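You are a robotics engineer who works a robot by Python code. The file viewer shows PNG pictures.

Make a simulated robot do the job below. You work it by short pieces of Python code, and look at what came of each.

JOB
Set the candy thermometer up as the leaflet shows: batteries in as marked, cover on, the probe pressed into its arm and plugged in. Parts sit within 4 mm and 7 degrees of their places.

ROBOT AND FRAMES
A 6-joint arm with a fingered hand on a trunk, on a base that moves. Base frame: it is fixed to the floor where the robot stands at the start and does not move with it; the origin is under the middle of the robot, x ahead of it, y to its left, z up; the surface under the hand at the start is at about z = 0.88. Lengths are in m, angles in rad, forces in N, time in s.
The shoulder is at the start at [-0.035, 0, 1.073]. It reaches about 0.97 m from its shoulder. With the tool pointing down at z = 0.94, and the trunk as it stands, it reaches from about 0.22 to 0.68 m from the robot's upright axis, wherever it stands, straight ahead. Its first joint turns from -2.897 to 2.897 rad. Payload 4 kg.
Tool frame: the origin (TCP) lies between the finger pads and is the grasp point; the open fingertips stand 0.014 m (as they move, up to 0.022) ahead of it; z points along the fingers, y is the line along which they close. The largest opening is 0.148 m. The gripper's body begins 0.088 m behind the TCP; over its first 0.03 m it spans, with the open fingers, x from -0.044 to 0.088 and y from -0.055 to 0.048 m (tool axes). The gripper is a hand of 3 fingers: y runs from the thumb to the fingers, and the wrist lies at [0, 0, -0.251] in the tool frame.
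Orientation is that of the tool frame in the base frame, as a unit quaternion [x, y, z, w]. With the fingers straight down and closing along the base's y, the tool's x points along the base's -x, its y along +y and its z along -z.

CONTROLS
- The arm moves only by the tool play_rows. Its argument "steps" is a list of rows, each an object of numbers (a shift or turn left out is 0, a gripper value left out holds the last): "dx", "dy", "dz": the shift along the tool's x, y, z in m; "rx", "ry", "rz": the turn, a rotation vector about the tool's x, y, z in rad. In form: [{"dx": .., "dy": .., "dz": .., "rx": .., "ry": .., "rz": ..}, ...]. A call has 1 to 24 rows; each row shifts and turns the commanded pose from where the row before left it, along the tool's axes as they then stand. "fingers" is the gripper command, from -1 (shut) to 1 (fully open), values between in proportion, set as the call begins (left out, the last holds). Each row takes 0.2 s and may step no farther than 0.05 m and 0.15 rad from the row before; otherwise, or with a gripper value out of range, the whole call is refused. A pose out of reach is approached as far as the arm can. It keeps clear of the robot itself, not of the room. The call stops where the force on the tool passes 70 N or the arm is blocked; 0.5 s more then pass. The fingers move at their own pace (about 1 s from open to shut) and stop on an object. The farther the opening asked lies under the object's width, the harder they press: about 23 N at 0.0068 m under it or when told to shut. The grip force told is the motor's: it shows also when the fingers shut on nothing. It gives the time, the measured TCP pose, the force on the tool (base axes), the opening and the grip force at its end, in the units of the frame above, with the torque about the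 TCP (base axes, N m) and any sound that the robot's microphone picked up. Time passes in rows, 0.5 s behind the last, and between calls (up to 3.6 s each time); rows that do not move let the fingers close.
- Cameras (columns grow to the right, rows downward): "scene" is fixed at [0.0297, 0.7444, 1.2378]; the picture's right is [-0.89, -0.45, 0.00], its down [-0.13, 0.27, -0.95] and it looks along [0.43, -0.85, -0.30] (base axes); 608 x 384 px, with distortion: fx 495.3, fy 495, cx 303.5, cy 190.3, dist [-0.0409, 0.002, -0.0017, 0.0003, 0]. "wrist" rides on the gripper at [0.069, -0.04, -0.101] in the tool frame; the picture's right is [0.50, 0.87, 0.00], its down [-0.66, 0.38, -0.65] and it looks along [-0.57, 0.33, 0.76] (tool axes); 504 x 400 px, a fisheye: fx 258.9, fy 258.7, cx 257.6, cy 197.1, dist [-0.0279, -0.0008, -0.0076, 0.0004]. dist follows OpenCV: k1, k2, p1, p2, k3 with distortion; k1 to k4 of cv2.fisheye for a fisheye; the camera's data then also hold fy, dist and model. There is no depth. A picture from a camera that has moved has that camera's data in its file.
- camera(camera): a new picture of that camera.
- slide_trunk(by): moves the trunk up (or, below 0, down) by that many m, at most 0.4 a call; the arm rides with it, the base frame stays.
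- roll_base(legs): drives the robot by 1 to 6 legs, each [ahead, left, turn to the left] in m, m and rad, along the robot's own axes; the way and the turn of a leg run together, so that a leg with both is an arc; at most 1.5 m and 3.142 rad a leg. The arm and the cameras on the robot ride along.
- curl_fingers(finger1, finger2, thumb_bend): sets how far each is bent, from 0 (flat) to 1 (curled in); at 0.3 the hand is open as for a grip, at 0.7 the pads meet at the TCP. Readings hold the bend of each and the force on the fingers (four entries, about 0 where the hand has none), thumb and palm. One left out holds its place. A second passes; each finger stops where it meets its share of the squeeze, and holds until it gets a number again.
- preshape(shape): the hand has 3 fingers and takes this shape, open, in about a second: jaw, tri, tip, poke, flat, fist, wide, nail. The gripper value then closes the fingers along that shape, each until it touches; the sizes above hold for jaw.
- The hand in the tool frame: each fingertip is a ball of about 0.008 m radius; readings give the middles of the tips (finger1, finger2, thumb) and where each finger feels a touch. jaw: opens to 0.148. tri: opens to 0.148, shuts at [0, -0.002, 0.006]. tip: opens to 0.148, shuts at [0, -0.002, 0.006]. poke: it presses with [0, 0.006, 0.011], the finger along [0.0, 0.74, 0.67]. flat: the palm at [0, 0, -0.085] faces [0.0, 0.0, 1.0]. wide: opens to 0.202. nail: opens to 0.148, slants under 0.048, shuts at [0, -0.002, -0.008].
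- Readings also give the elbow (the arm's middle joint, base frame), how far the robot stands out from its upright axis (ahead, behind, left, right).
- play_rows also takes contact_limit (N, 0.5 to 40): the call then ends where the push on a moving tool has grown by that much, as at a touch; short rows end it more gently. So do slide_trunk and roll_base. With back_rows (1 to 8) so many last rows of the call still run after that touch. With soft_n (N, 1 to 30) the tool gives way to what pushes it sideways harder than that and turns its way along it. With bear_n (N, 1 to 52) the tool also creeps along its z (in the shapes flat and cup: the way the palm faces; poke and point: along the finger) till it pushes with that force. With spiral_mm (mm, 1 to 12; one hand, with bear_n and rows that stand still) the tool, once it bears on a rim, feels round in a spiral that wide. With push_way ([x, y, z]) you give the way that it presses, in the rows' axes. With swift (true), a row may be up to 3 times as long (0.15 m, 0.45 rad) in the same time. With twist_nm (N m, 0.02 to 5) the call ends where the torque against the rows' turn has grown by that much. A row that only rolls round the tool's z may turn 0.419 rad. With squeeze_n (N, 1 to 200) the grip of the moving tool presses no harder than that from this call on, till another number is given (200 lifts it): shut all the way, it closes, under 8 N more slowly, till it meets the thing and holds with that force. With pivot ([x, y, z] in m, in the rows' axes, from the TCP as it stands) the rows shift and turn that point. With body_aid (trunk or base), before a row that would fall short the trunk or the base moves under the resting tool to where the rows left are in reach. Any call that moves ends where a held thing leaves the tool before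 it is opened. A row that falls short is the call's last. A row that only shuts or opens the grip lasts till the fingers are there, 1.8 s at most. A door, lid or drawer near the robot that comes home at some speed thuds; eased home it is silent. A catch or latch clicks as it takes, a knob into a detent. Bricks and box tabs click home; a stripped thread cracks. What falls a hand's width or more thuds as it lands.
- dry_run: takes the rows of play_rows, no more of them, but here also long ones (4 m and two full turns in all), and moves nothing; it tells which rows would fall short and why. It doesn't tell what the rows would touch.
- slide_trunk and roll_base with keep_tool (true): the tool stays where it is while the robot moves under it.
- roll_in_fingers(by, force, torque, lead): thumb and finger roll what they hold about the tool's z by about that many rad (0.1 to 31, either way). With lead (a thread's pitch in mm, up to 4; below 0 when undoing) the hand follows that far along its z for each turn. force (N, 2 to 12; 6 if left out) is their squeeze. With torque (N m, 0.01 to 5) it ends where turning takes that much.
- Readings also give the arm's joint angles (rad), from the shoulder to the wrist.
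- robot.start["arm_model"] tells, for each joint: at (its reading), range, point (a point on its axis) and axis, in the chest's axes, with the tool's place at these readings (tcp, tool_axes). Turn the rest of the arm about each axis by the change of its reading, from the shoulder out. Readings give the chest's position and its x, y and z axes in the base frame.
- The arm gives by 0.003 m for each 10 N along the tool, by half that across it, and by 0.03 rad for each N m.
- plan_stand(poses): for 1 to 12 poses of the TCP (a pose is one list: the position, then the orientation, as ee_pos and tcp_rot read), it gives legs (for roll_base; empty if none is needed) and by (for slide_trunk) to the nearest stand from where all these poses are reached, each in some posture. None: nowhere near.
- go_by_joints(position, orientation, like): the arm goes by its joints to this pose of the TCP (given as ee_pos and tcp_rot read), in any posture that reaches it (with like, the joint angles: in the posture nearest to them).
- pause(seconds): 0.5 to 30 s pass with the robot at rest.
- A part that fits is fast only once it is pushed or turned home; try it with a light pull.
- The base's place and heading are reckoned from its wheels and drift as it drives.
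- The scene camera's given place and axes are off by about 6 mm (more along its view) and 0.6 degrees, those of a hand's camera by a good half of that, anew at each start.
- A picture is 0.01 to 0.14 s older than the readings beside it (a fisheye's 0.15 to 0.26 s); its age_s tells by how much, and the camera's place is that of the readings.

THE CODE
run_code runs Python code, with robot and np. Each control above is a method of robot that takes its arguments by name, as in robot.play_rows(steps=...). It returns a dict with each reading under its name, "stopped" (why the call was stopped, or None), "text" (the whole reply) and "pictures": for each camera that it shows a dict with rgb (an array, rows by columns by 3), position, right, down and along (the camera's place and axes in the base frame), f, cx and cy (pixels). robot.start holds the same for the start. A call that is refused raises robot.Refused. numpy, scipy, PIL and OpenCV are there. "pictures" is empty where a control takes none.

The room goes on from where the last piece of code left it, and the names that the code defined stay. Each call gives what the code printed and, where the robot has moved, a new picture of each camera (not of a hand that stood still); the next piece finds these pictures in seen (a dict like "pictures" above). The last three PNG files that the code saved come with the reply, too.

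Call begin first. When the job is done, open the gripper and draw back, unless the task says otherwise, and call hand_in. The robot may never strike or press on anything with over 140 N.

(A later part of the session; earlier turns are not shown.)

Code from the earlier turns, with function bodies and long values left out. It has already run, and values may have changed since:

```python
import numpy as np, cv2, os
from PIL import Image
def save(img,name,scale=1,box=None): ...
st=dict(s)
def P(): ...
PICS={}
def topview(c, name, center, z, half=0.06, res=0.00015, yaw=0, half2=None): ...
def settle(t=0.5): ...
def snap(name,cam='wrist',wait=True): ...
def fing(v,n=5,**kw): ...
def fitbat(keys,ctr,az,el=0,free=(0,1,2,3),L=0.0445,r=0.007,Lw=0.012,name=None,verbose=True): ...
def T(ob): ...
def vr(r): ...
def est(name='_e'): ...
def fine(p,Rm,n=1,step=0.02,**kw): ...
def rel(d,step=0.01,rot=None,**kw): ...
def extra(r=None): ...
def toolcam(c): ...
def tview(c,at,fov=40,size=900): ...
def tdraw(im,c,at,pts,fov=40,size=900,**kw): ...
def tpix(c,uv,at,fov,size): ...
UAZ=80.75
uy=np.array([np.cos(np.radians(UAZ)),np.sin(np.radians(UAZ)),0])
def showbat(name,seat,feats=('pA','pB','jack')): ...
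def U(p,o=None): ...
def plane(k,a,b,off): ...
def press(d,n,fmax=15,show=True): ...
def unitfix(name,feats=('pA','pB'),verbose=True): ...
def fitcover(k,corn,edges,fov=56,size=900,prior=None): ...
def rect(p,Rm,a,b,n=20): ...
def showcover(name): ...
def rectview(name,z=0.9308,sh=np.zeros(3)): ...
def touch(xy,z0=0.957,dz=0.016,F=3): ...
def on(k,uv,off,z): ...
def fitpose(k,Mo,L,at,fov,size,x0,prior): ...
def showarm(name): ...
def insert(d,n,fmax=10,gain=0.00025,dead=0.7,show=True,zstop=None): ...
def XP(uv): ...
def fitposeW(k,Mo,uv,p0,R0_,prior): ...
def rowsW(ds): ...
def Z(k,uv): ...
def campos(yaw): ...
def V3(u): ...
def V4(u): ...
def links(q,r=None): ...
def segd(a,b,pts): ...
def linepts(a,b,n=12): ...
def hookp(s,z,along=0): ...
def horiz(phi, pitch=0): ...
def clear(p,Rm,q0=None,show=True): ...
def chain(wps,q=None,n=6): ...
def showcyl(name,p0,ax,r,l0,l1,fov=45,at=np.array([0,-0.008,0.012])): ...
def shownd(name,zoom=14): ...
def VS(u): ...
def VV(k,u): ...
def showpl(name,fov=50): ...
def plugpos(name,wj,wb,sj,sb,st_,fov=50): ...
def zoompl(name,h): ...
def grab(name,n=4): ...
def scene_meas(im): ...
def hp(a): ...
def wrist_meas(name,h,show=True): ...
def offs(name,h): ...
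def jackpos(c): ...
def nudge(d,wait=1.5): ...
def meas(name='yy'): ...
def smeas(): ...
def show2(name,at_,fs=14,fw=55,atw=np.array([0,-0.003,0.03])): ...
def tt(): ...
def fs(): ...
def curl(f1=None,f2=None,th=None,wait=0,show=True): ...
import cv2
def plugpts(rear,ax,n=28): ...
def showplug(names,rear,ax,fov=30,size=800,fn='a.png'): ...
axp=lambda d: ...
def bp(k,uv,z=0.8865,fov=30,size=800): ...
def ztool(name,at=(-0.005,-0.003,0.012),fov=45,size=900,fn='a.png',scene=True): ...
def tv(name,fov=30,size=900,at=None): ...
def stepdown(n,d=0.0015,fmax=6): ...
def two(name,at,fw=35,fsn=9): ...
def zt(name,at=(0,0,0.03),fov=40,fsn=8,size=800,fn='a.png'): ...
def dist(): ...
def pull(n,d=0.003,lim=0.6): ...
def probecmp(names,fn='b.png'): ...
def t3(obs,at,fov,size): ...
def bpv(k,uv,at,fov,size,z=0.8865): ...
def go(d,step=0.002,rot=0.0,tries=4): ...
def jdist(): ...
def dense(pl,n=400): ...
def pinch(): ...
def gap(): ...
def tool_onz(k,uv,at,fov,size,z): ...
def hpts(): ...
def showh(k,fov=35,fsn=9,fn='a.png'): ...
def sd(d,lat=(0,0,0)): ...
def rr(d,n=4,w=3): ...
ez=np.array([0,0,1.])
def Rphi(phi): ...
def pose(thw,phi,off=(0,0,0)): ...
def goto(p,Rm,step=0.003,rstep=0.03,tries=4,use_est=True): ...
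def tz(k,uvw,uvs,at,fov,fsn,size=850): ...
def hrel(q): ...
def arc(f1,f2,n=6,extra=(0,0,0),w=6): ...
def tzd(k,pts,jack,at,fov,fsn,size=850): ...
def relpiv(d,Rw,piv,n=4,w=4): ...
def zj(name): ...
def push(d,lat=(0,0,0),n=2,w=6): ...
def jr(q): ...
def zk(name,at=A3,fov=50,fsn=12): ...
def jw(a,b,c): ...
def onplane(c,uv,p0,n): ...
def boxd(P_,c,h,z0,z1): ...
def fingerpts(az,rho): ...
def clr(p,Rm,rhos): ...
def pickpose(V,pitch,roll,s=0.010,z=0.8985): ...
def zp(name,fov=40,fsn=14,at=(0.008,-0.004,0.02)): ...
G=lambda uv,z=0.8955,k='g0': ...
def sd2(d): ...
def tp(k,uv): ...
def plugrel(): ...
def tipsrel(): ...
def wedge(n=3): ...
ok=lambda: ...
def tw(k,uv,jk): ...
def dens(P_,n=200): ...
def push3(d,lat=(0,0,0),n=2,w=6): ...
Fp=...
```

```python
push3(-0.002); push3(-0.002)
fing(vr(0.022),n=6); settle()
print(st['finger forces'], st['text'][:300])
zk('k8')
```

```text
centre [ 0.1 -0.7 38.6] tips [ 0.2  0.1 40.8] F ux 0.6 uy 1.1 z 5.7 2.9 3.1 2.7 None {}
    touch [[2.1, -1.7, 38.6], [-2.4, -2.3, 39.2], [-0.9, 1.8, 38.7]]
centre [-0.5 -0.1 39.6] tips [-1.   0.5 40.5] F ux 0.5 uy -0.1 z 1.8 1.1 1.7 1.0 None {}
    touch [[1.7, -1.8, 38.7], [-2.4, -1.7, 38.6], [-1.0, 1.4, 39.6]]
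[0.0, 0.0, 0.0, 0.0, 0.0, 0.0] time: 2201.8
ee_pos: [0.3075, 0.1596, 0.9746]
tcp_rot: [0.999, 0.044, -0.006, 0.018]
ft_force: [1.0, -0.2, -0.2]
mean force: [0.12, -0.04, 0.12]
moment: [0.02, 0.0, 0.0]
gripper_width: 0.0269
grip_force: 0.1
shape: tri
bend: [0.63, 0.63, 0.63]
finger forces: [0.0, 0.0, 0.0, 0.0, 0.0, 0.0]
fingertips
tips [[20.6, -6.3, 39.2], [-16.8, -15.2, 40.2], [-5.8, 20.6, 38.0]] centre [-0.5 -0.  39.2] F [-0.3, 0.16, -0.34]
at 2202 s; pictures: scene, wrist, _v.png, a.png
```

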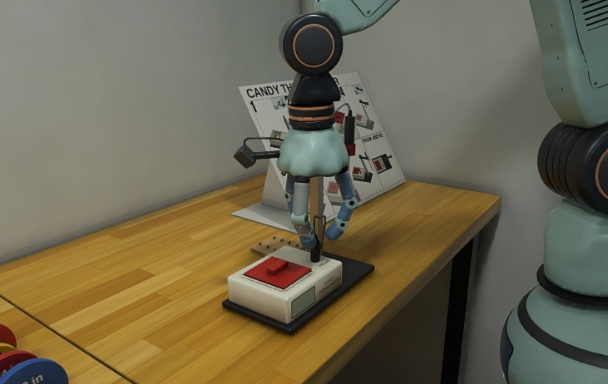

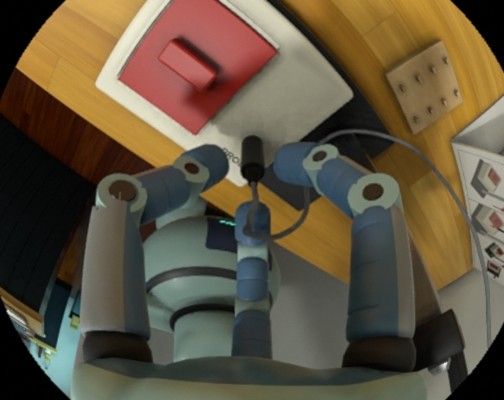

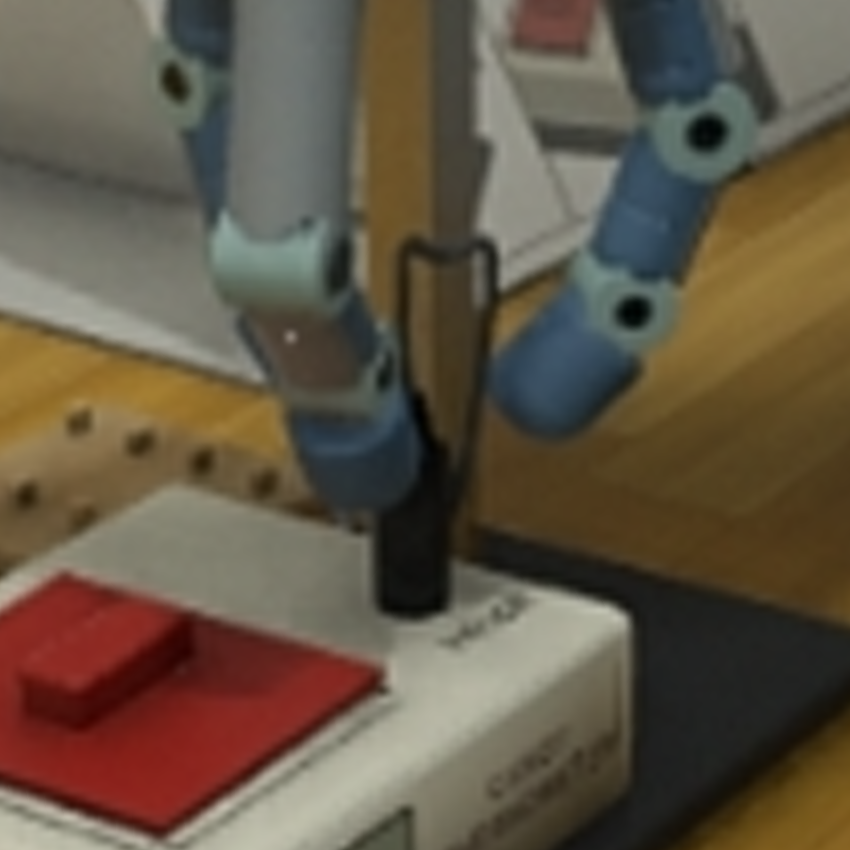

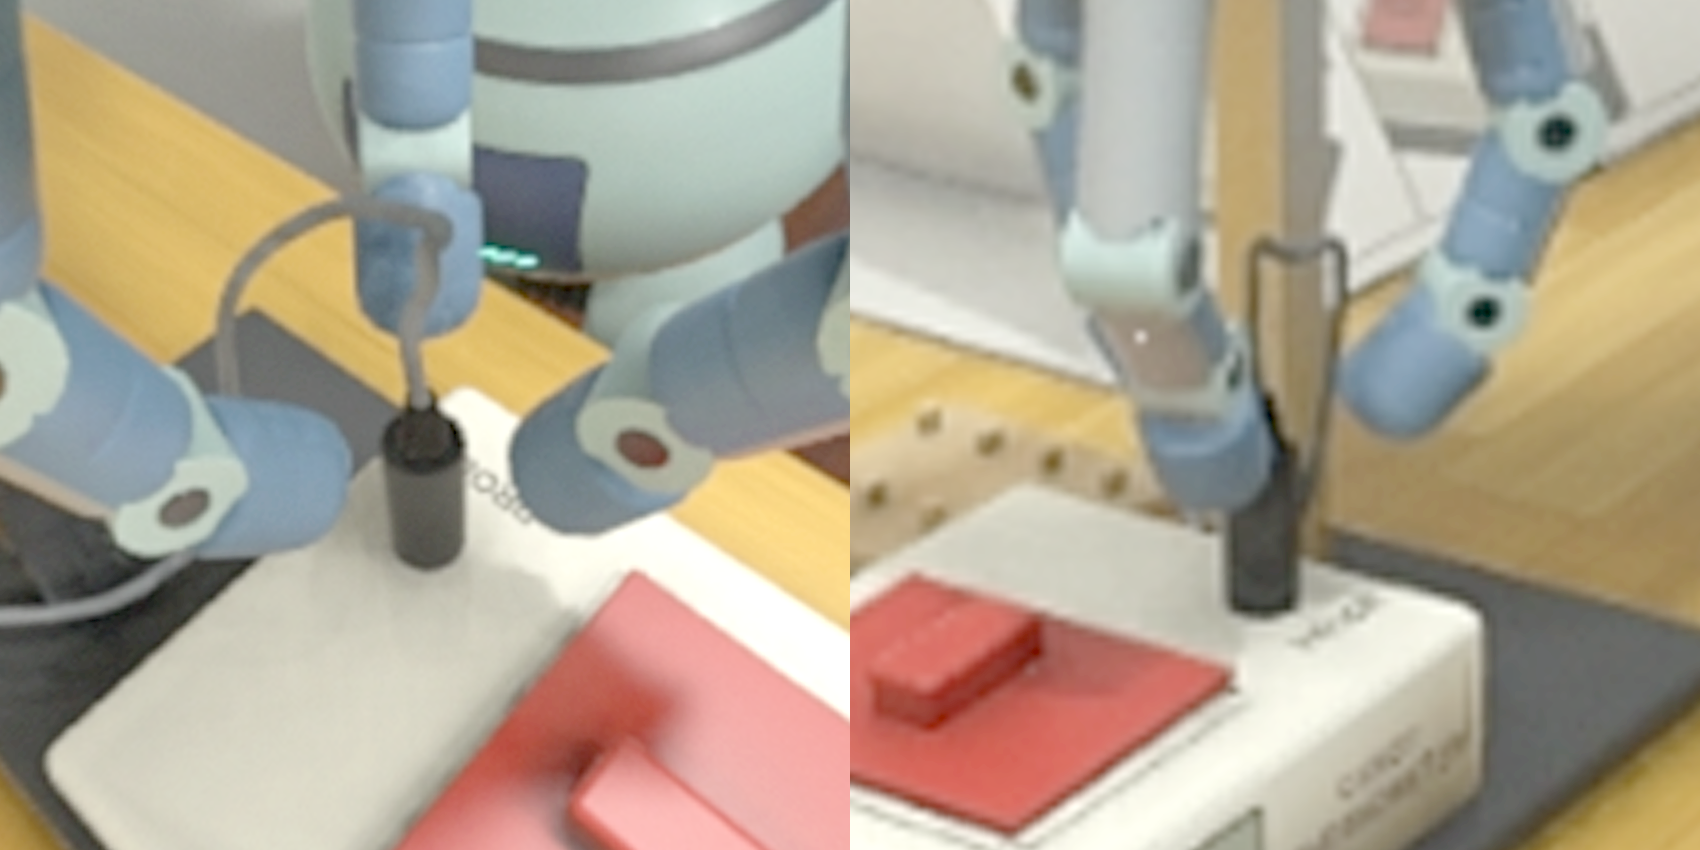

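```python
fing(vr(0.038),n=5); settle()
print(st['finger forces'],st['mean force'])
for i in range(4):
    rr([0,0,0.013],n=3,w=3)
    print(jr(P()),st['finger forces'],st.get('mean force'))
    if max(st['finger forces'])>0.4: break
settle()
zk('k9',fov=70,fsn=18)
```

```text
[0.0, 0.0, 0.1, 0.1, 0.1, 0.1] [0.21, -0.16, -0.03]
[-1.  -1.  57.4] [0.0, 0.0, 0.0, 0.0, 0.1, 0.0] [-0.02, -0.06, 0.2]
[-0.3 -2.8 70.7] [0.0, 0.0, 0.0, 0.0, 0.0, 0.1] [-0.22, 0.31, -0.11]
[-2.  -2.2 83. ] [0.0, 0.0, 0.0, 0.1, 0.1, 0.1] [-0.13, 0.19, 0.38]
[-1.6 -2.5 97.1] [0.1, 0.0, 0.0, 0.0, 0.1, 0.0] [-0.03, -0.03, -0.24]
tips [[35.6, -11.4, 91.2], [-28.1, -26.9, 91.3], [-10.3, 35.7, 90.4]] centre [-1.2 -0.8 90.6] F [0.02, -0.03, -0.16]
at 2211 s; pictures: scene, wrist, _v.png, a.png
```

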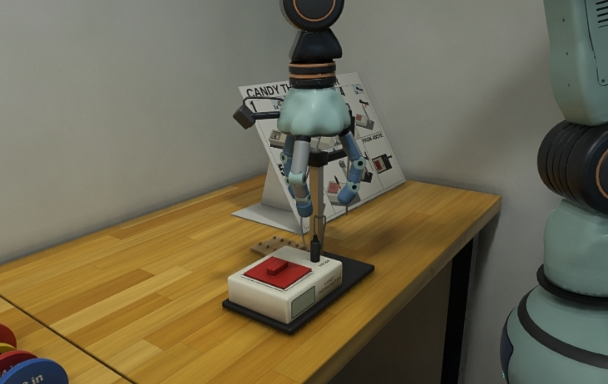

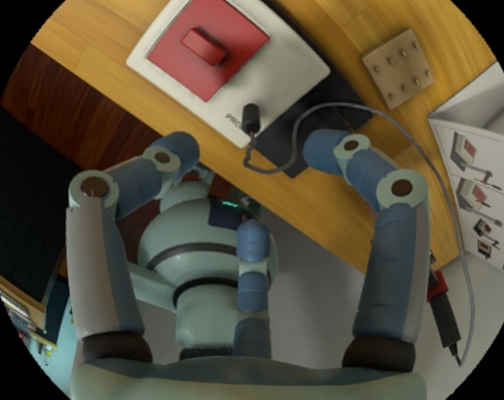

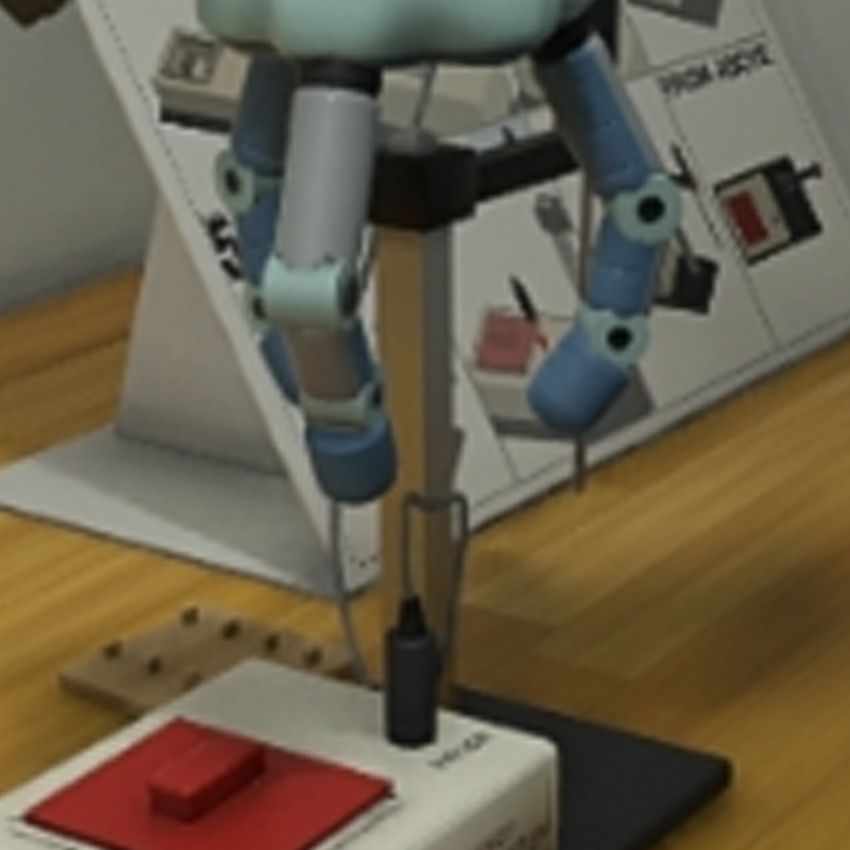

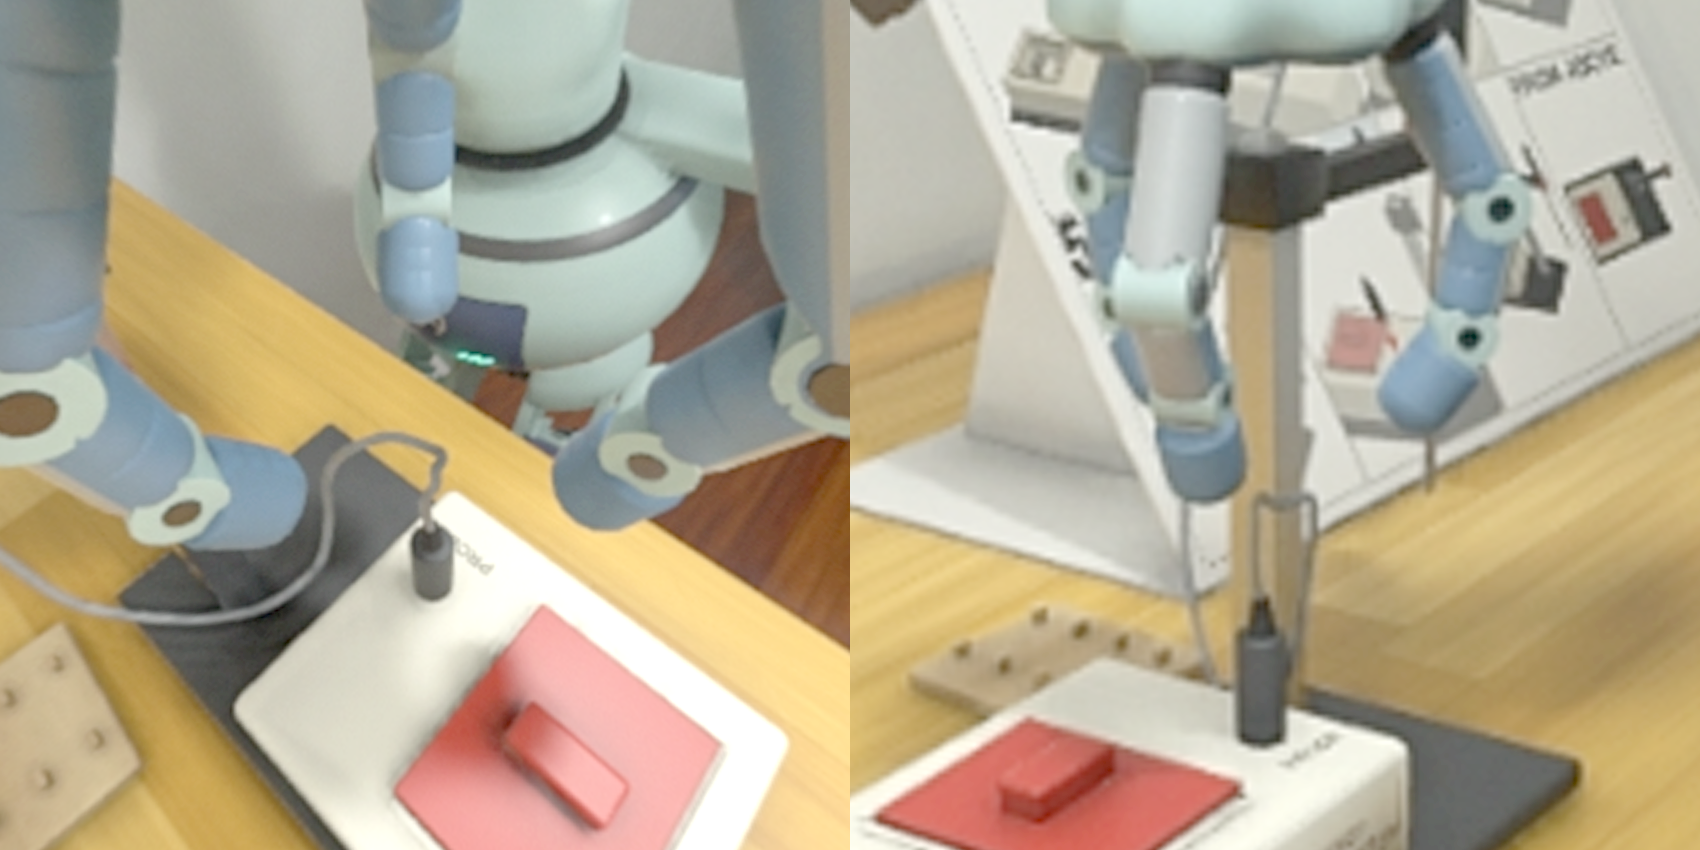

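```python
rr(np.array([0,0,0.015]),n=2,w=1)
rr(uy*0.08+ez*0.02,n=6,w=2)
print(P(),st['finger forces'],st.get('mean force'))
rr(uy*0.03+ez*0.16,n=10,w=3)
print(P(),st['finger forces'],st.get('mean force'),st['stopped'])
fing(1.0,n=5); settle()
c=snap('fin1')
probecmp(['s0','fin1'])
```

```text
[0.3183 0.2381 1.0622] [0.0, 0.1, 0.0, 0.0, 0.0, 0.1] [0.22, -0.11, -0.33]
[0.3242 0.2681 1.2217] [0.0, 0.1, 0.1, 0.0, 0.0, 0.1] [-0.04, -0.04, 0.27] None
at 2219 s; pictures: scene, wrist, b.png
```

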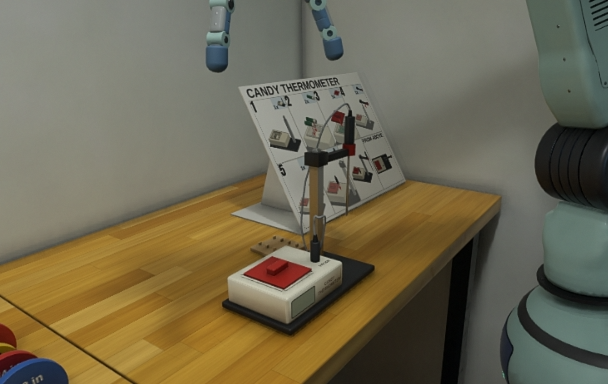

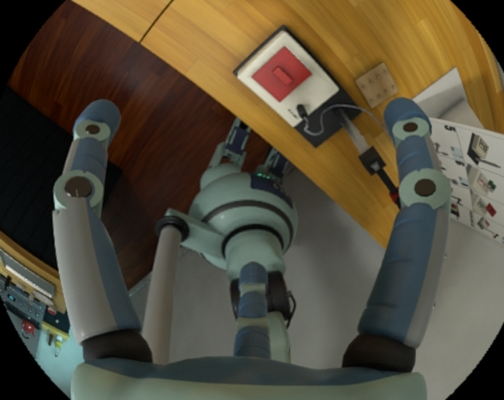

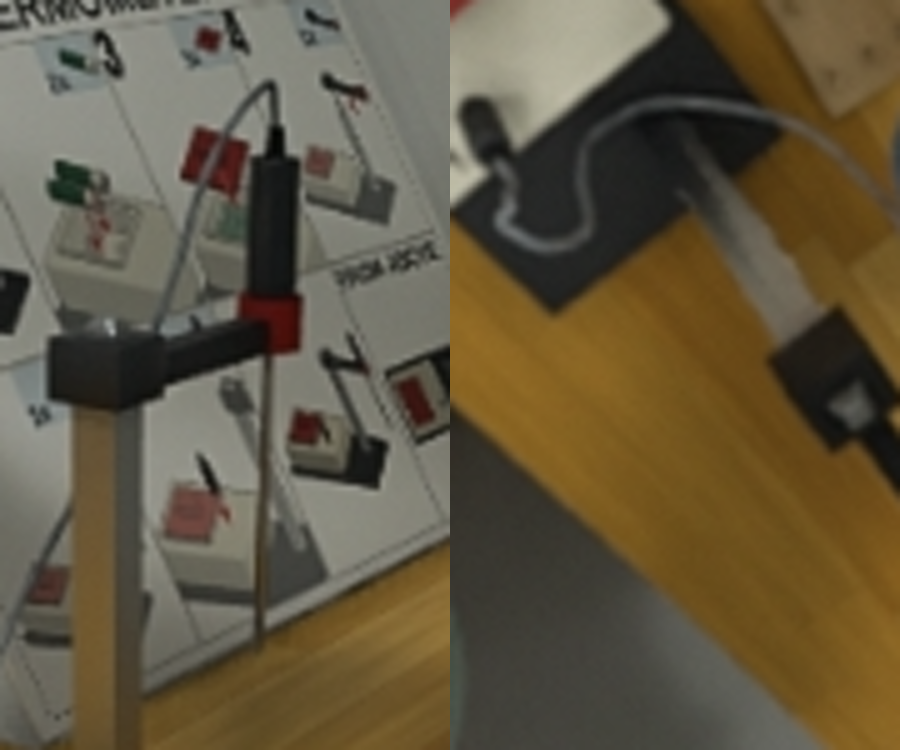

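```python
robot.pause(seconds=3)
c=snap('fin2',cam='scene')
probecmp(['s0','fin2'],'b.png')
s0=robot.start['pictures']['scene']['rgb']
save(np.vstack([cv2.resize(x[40:384,150:520],None,fx=2.4,fy=2.4,interpolation=cv2.INTER_CUBIC) for x in (s0,c['rgb'])]),'a.png')
ims=[snap('t',cam='scene',wait=False)['rgb'].astype(float) for _ in range(3)]
m=np.mean(ims,0)
z=cv2.resize(m[195:340,215:385].astype(np.uint8),None,fx=7,fy=7,interpolation=cv2.INTER_CUBIC)
save(np.clip((z/255.)**0.7*290,0,255).astype(np.uint8),'c.png')
```

```text
at 2222 s; pictures: scene, wrist, b.png, a.png, c.png
```

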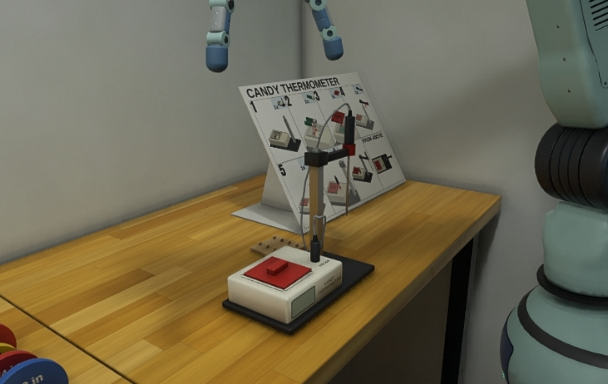

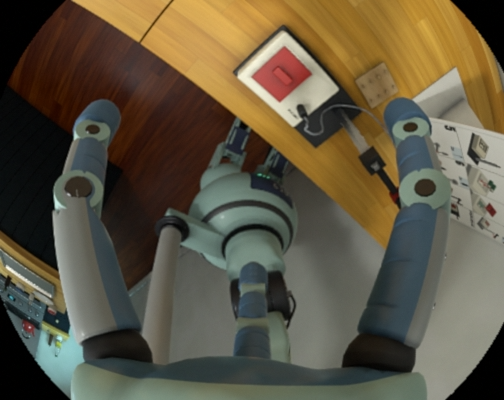

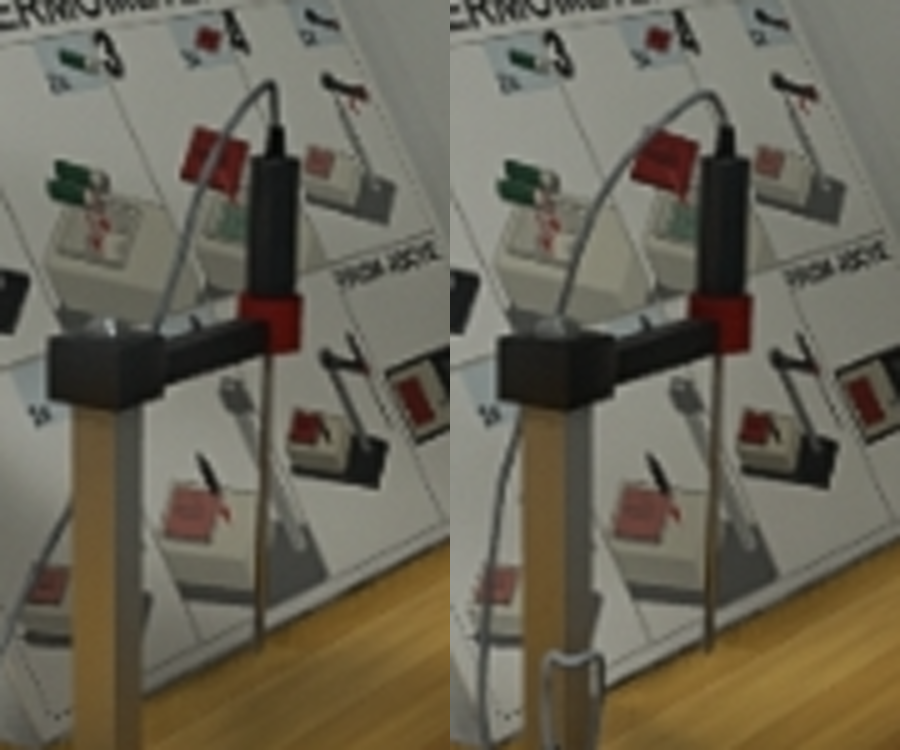

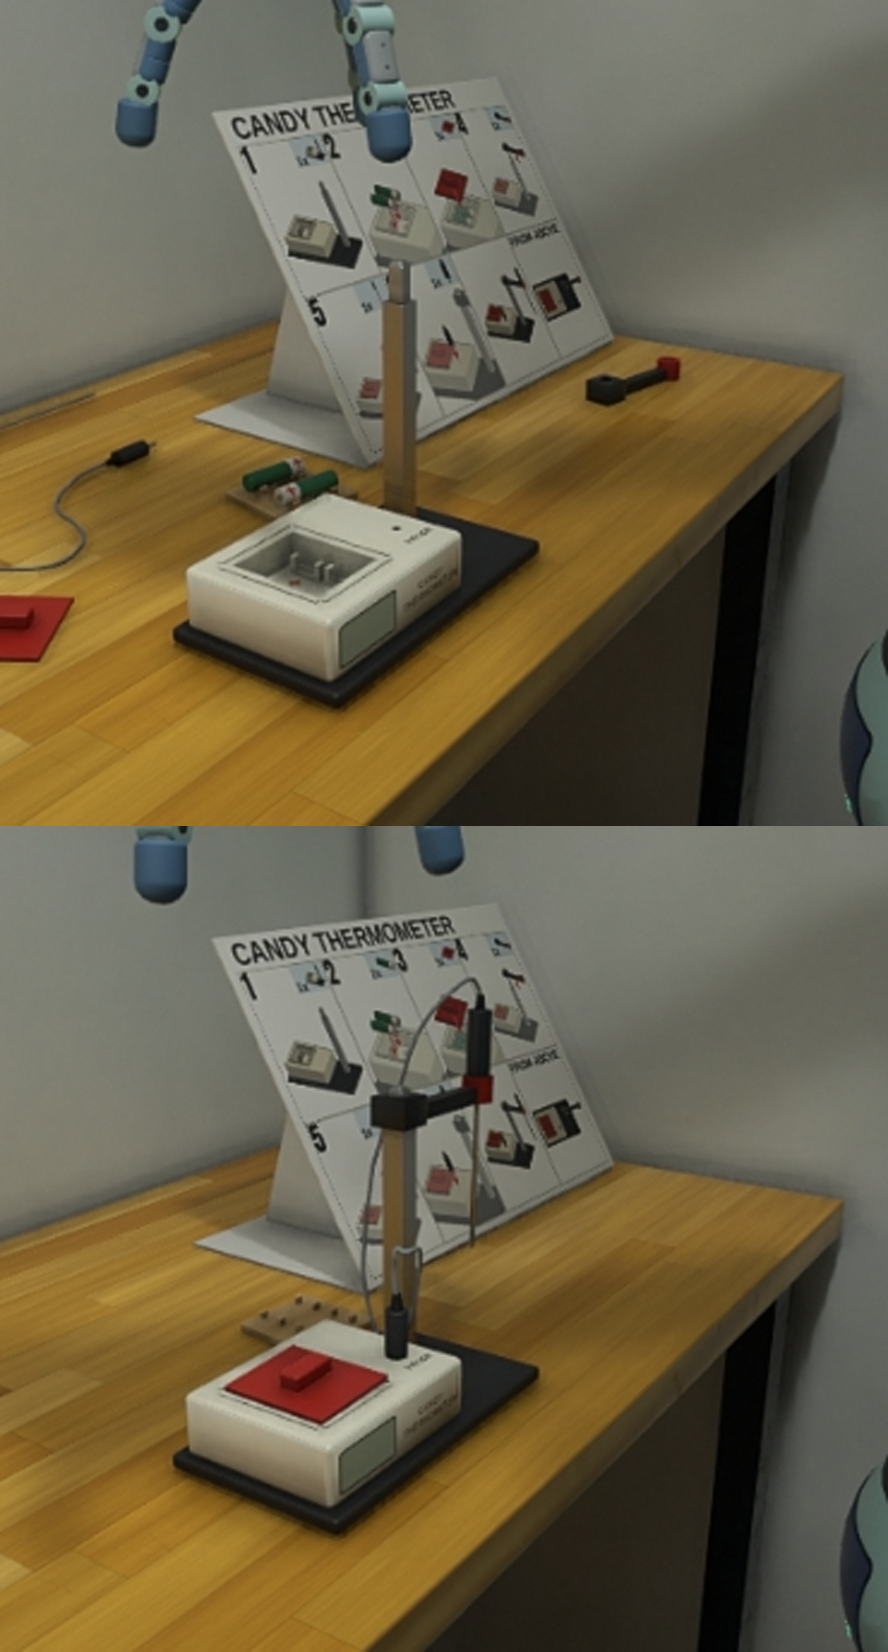

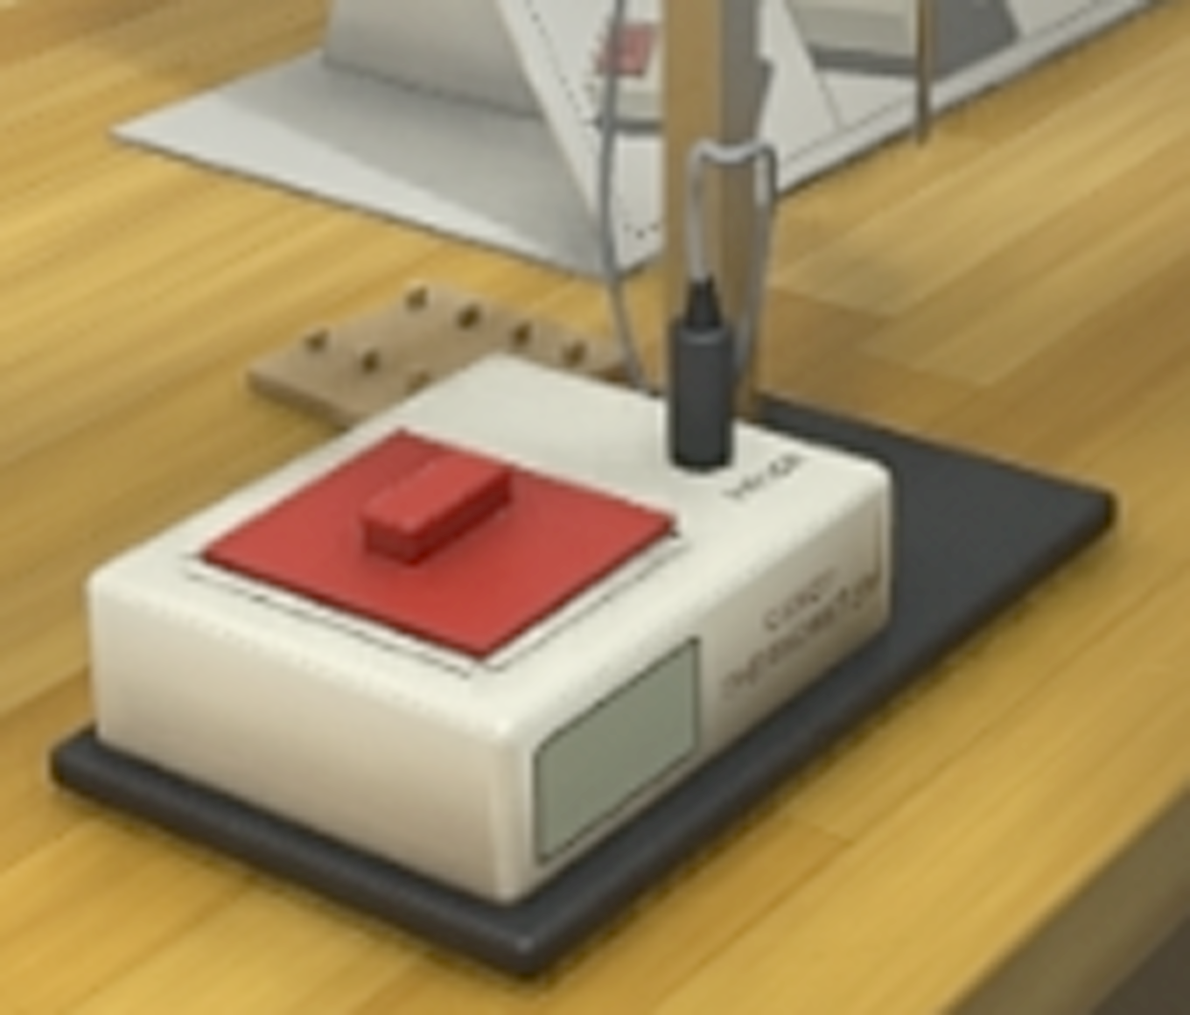

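```python
print(len(PICS)); 
for k,c in list(PICS.items())[:110]:
    print(k, np.round(c.get('tcp',np.zeros(3)),3), end=' | ')
print()
```

```text
349
leaf1 [ 0.299 -0.127  1.141] | s1 [ 0.299 -0.127  1.141] | leaf2 [ 0.298 -0.128  1.14 ] | leaf3 [ 0.31  -0.302  1.039] | arm0 [ 0.31  -0.302  1.039] | arm1 [ 0.271 -0.309  0.971] | arm2 [ 0.258 -0.33   0.97 ] | arm3 [ 0.268 -0.28   0.968] | u0 [ 0.378 -0.079  1.146] | u1 [0.418 0.1   1.135] | u2 [0.378 0.24  0.999] | u3 [0.362 0.241 1.002] | u4 [0.341 0.222 0.999] | u5 [0.344 0.215 0.96 ] | u6 [0.344 0.229 0.962] | u7 [0.359 0.225 0.958] | u8 [0.345 0.235 0.96 ] | w0 [0.344 0.201 1.175] | fjaw [0.451 0.281 1.031] | fsjaw [0.451 0.281 1.031] | ftip [0.451 0.281 1.031] | fstip [0.451 0.281 1.031] | fnail [0.451 0.281 1.031] | fsnail [0.451 0.281 1.031] | c0 [0.451 0.281 1.031] | c1 [0.504 0.238 0.936] | b0 [0.468 0.161 0.991] | b1 [0.47  0.118 0.969] | b2 [0.481 0.102 0.981] | p0 [0.334 0.212 0.977] | p1 [0.332 0.214 0.962] | _e [0.306 0.159 1.028] | g1 [0.272 0.098 0.913] | g2 [0.269 0.099 0.907] | g3 [0.27  0.098 0.907] | g4 [0.27  0.098 0.906] | sg4 [0.43  0.059 0.924] | g5 [0.27  0.098 0.908] | g6 [0.271 0.097 0.913] | g7 [0.263 0.104 0.979] | sg [0.419 0.175 1.045] | g8 [0.318 0.222 0.938] | g9 [0.317 0.222 0.97 ] | k0 [0.306 0.155 0.987] | k1 [0.307 0.154 0.988] | k2 [0.308 0.155 0.989] | k3 [0.307 0.16  0.99 ] | k4 [0.308 0.159 0.987] | k5 [0.308 0.16  0.983] | k6 [0.309 0.159 0.981] | h1 [0.27  0.098 0.907] | h2 [0.27  0.098 0.907] | h3 [0.27  0.098 0.906] | h4 [0.664 0.105 0.933] | h5 [0.462 0.045 0.903] | h6 [0.356 0.213 0.958] | h7 [0.354 0.213 0.952] | h8 [0.353 0.214 0.939] | h9 [0.356 0.215 0.941] | h10 [0.355 0.211 0.969] | m1 [0.323 0.165 0.984] | m0 [0.334 0.209 0.976] | m2 [0.324 0.166 0.968] | m4 [0.326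 0.178 0.976] | n0 [0.399 0.246 0.982] | n1 [0.369 0.23  0.985] | c2 [0.503 0.237 0.933] | c3 [0.501 0.241 0.936] | cv1 [0.502 0.282 0.919] | cv2 [0.502 0.282 0.9  ] | cv3 [0.503 0.283 0.918] | cv4 [0.503 0.283 0.917] | cv5 [0.345 0.222 0.958] | cv6 [0.34  0.22  0.951] | cv7 [0.343 0.22  0.948] | cv8 [0.341 0.22  0.949] | cv9 [0.348 0.224 0.97 ] | cv10 [0.351 0.244 0.976] | cv11 [0.333 0.198 0.952] | t0 [0.346 0.092 1.099] | t1 [0.339 0.088 1.099] | t2 [0.34  0.09  1.101] | a1 [ 0.269 -0.31   0.962] | a2 [ 0.259 -0.326  0.96 ] | a3 [ 0.274 -0.289  0.958] | a4 [ 0.309 -0.264  0.926] | a5 [ 0.312 -0.258  0.898] | a6 [ 0.312 -0.258  0.899] | a7 [ 0.309 -0.259  0.919] | a8 [0.362 0.088 1.135] | a9 [0.352 0.093 1.1  ] | a10 [0.352 0.094 1.091] | a11 [0.347 0.095 1.079] | r0 [0.427 0.088 1.098] | r1 [0.514 0.163 0.963] | x1 [0.535 0.185 0.991] | x2 [0.487 0.177 0.939] | x3 [0.504 0.18  0.935] | x4 [0.504 0.18  0.935] | x5 [0.353 0.037 0.919] | x6 [0.356 0.035 0.93 ] | y0 [ 0.291 -0.149  0.961] | y1 [0.419 0.175 1.045] | y2 [0.361 0.173 1.044] | y3 [0.31  0.169 1.037] | y4 [0.313 0.167 1.03 ] | z0 [ 0.307 -0.149  0.958] | z1 [0.528 0.153 1.031] | z2 [0.522 0.101 0.961] | z3 [0.518 0.088 0.958] | 
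at 2222 s; pictures: none, as the robot has not moved
```

```python
ims=[]
for k,z in (('u4',0.905),('u5',0.905),('n0',0.915),('n1',0.915),('h10',0.915),('g9',0.915)):
    topview(PICS[k],'_t.png',(0.3365,0.2219),z,half=0.045,res=0.00016,yaw=UAZ-90 if abs(UAZ)>7 else UAZ-np.pi/2)
    im=np.array(Image.open('_t.png').convert('RGB')); im=cv2.resize(im,(560,560)); cv2.putText(im,k,(10,30),0,1,(0,0,255),2); ims.append(im)
save(np.vstack([np.hstack(ims[:3]),np.hstack(ims[3:])]),'a.png')
```

```text
at 2222 s; pictures: _t.png, a.png
```

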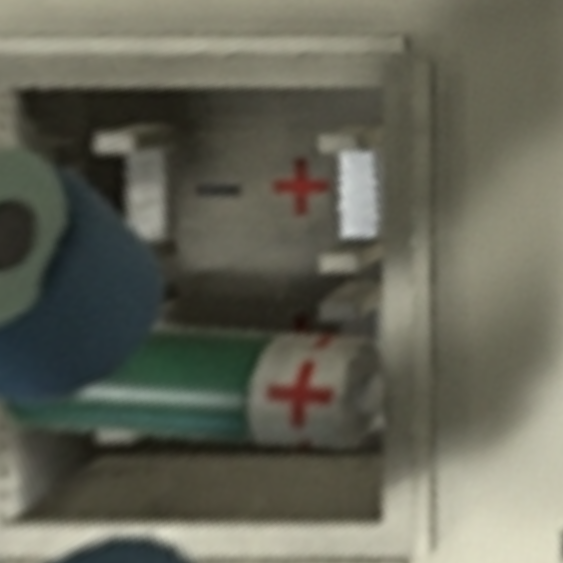

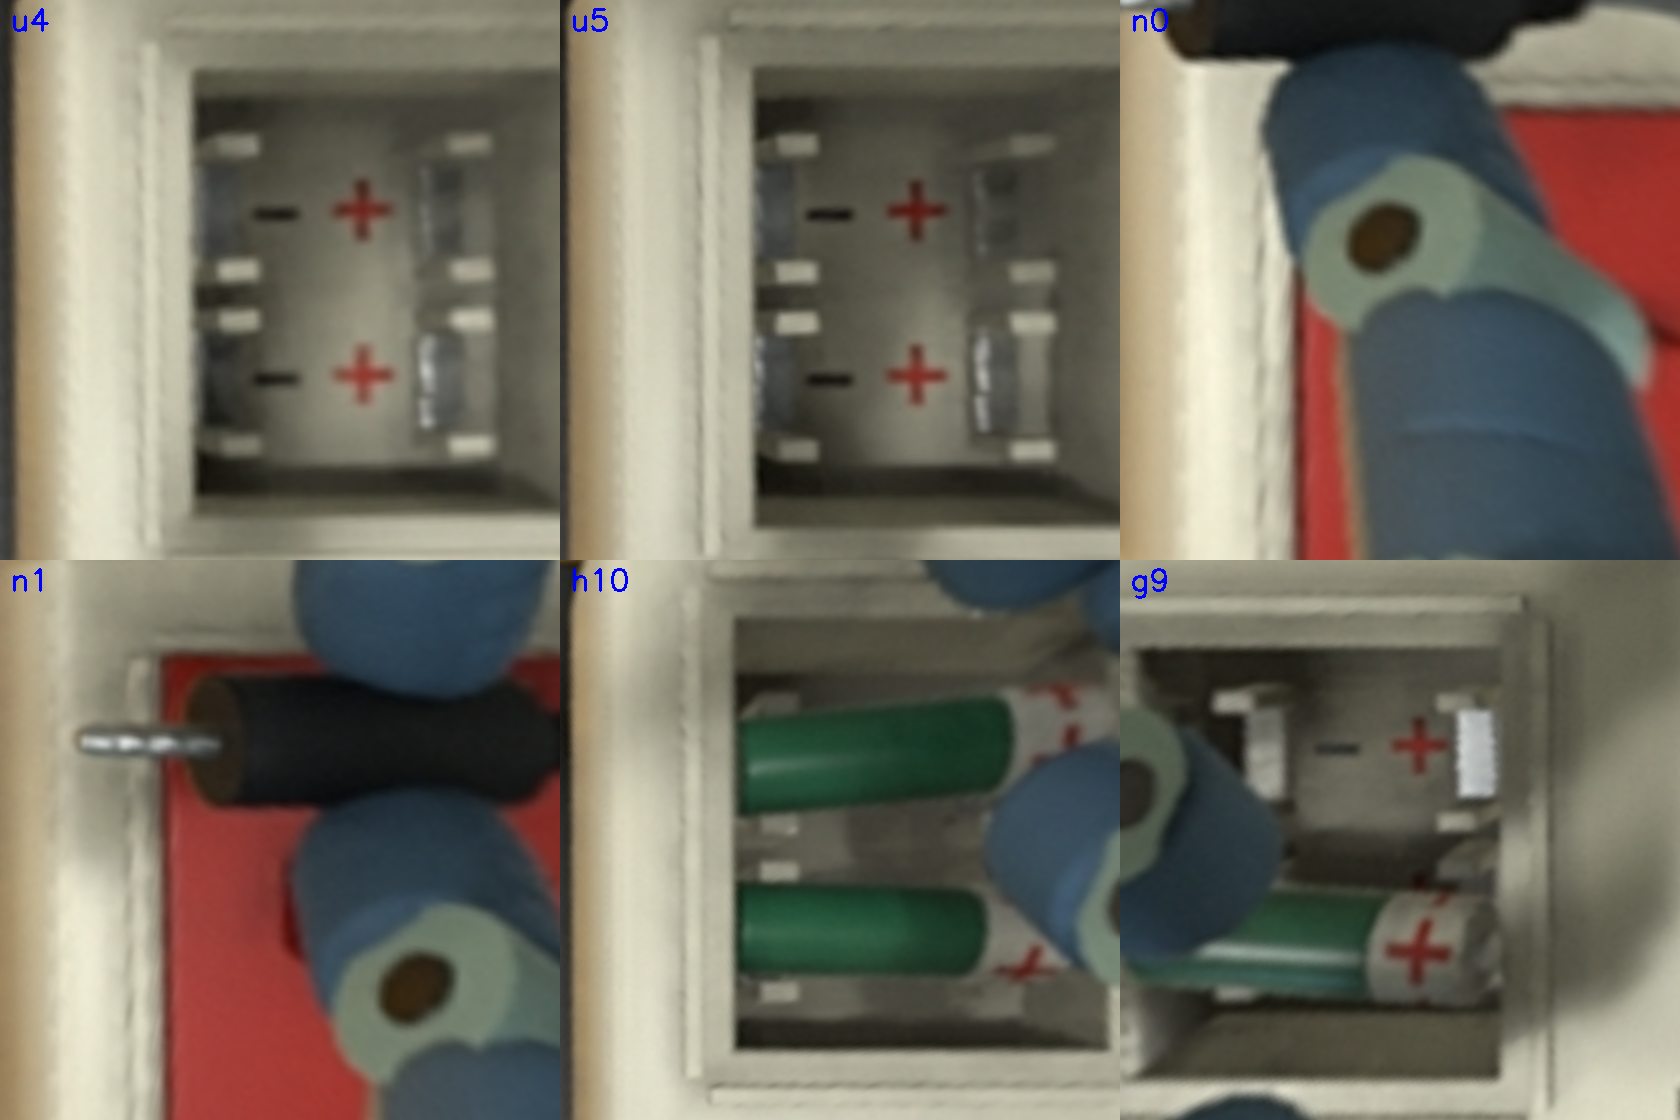

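```python
ims=[]
for k,z in (('m0',0.915),('m1',0.915),('m2',0.915),('m4',0.915),('p0',0.915),('cv5',0.915)):
    topview(PICS[k],'_t.png',(0.3365,0.2219),z,half=0.05,res=0.00018,yaw=UAZ-90 if abs(UAZ)>7 else UAZ-np.pi/2)
    im=np.array(Image.open('_t.png').convert('RGB')); im=cv2.resize(im,(560,560)); cv2.putText(im,k,(10,30),0,1,(0,0,255),2); ims.append(im)
save(np.vstack([np.hstack(ims[:3]),np.hstack(ims[3:])]),'a.png')
```

```text
at 2222 s; pictures: _t.png, a.png
```

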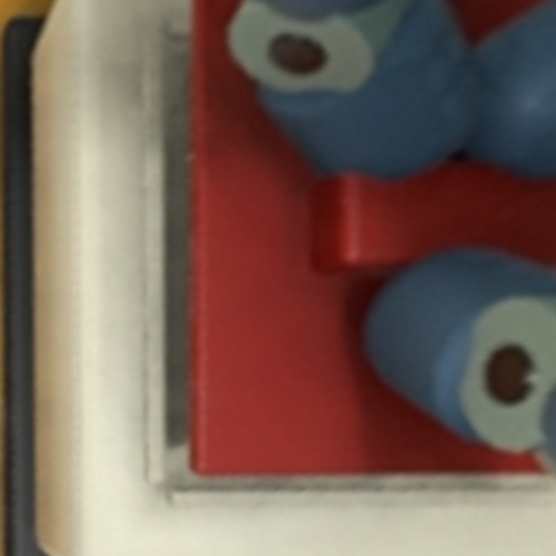

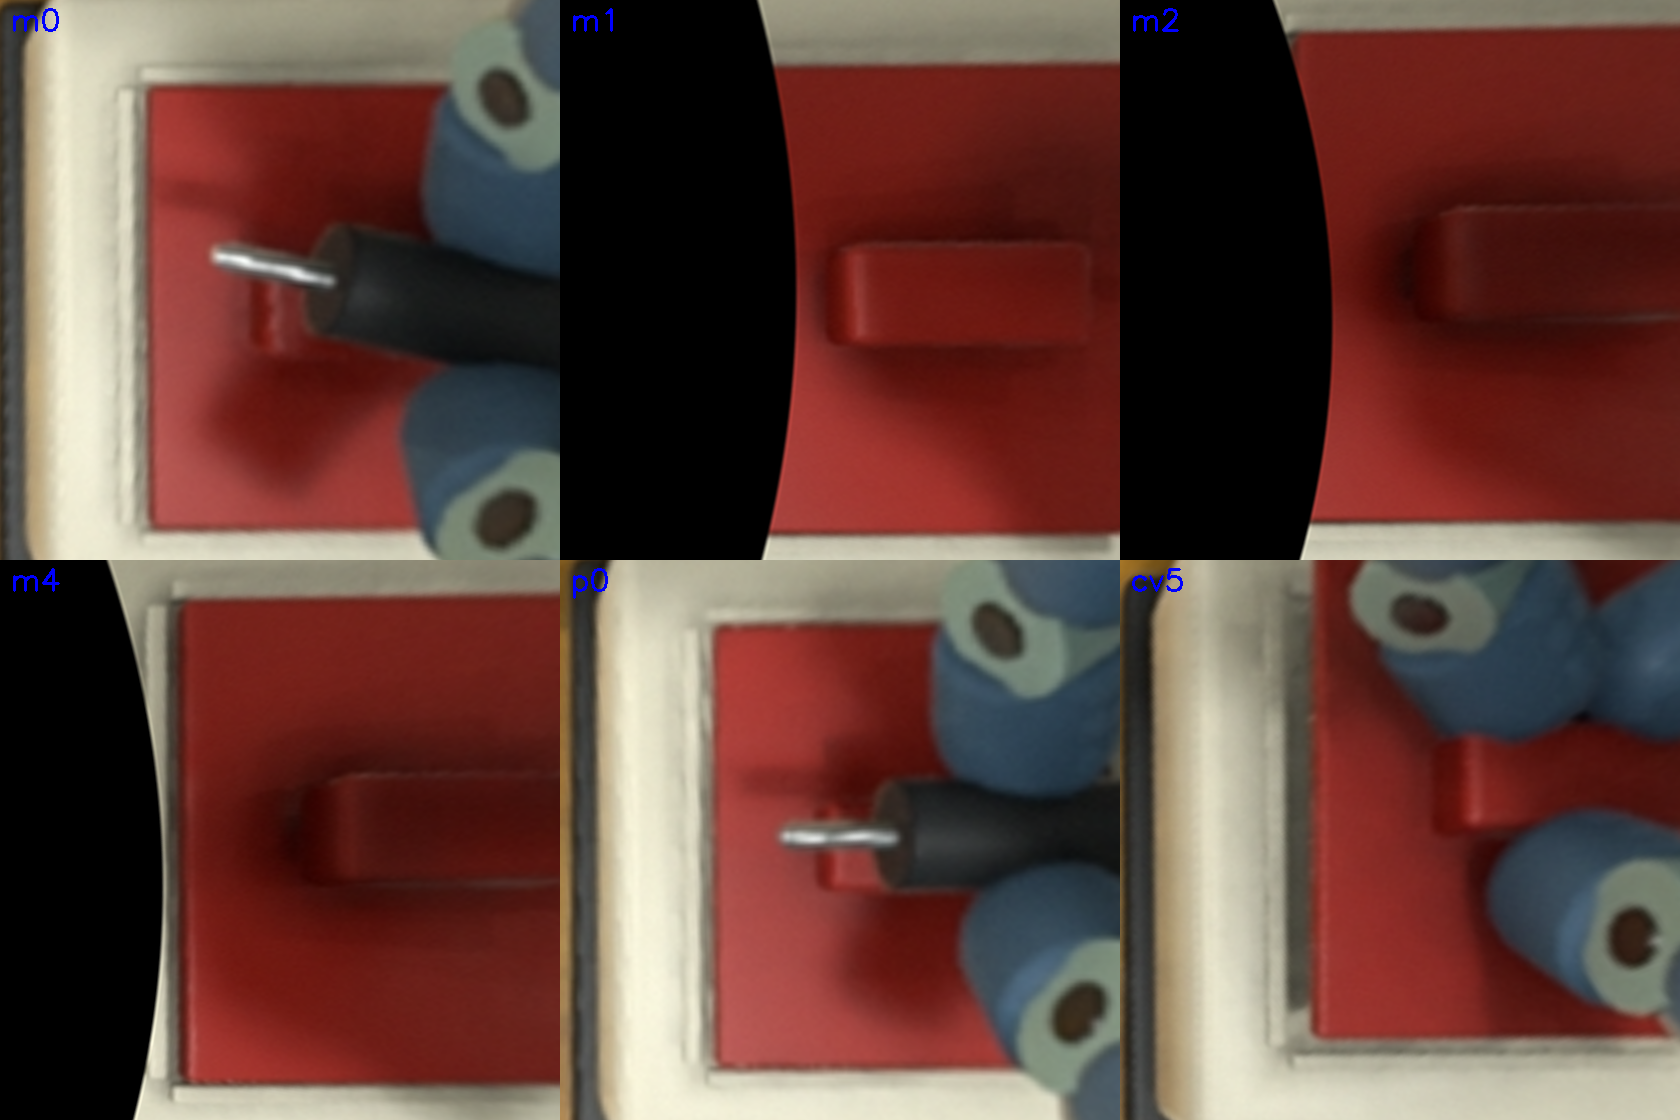

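Request:
hand_in()

```text
Handed in.
```

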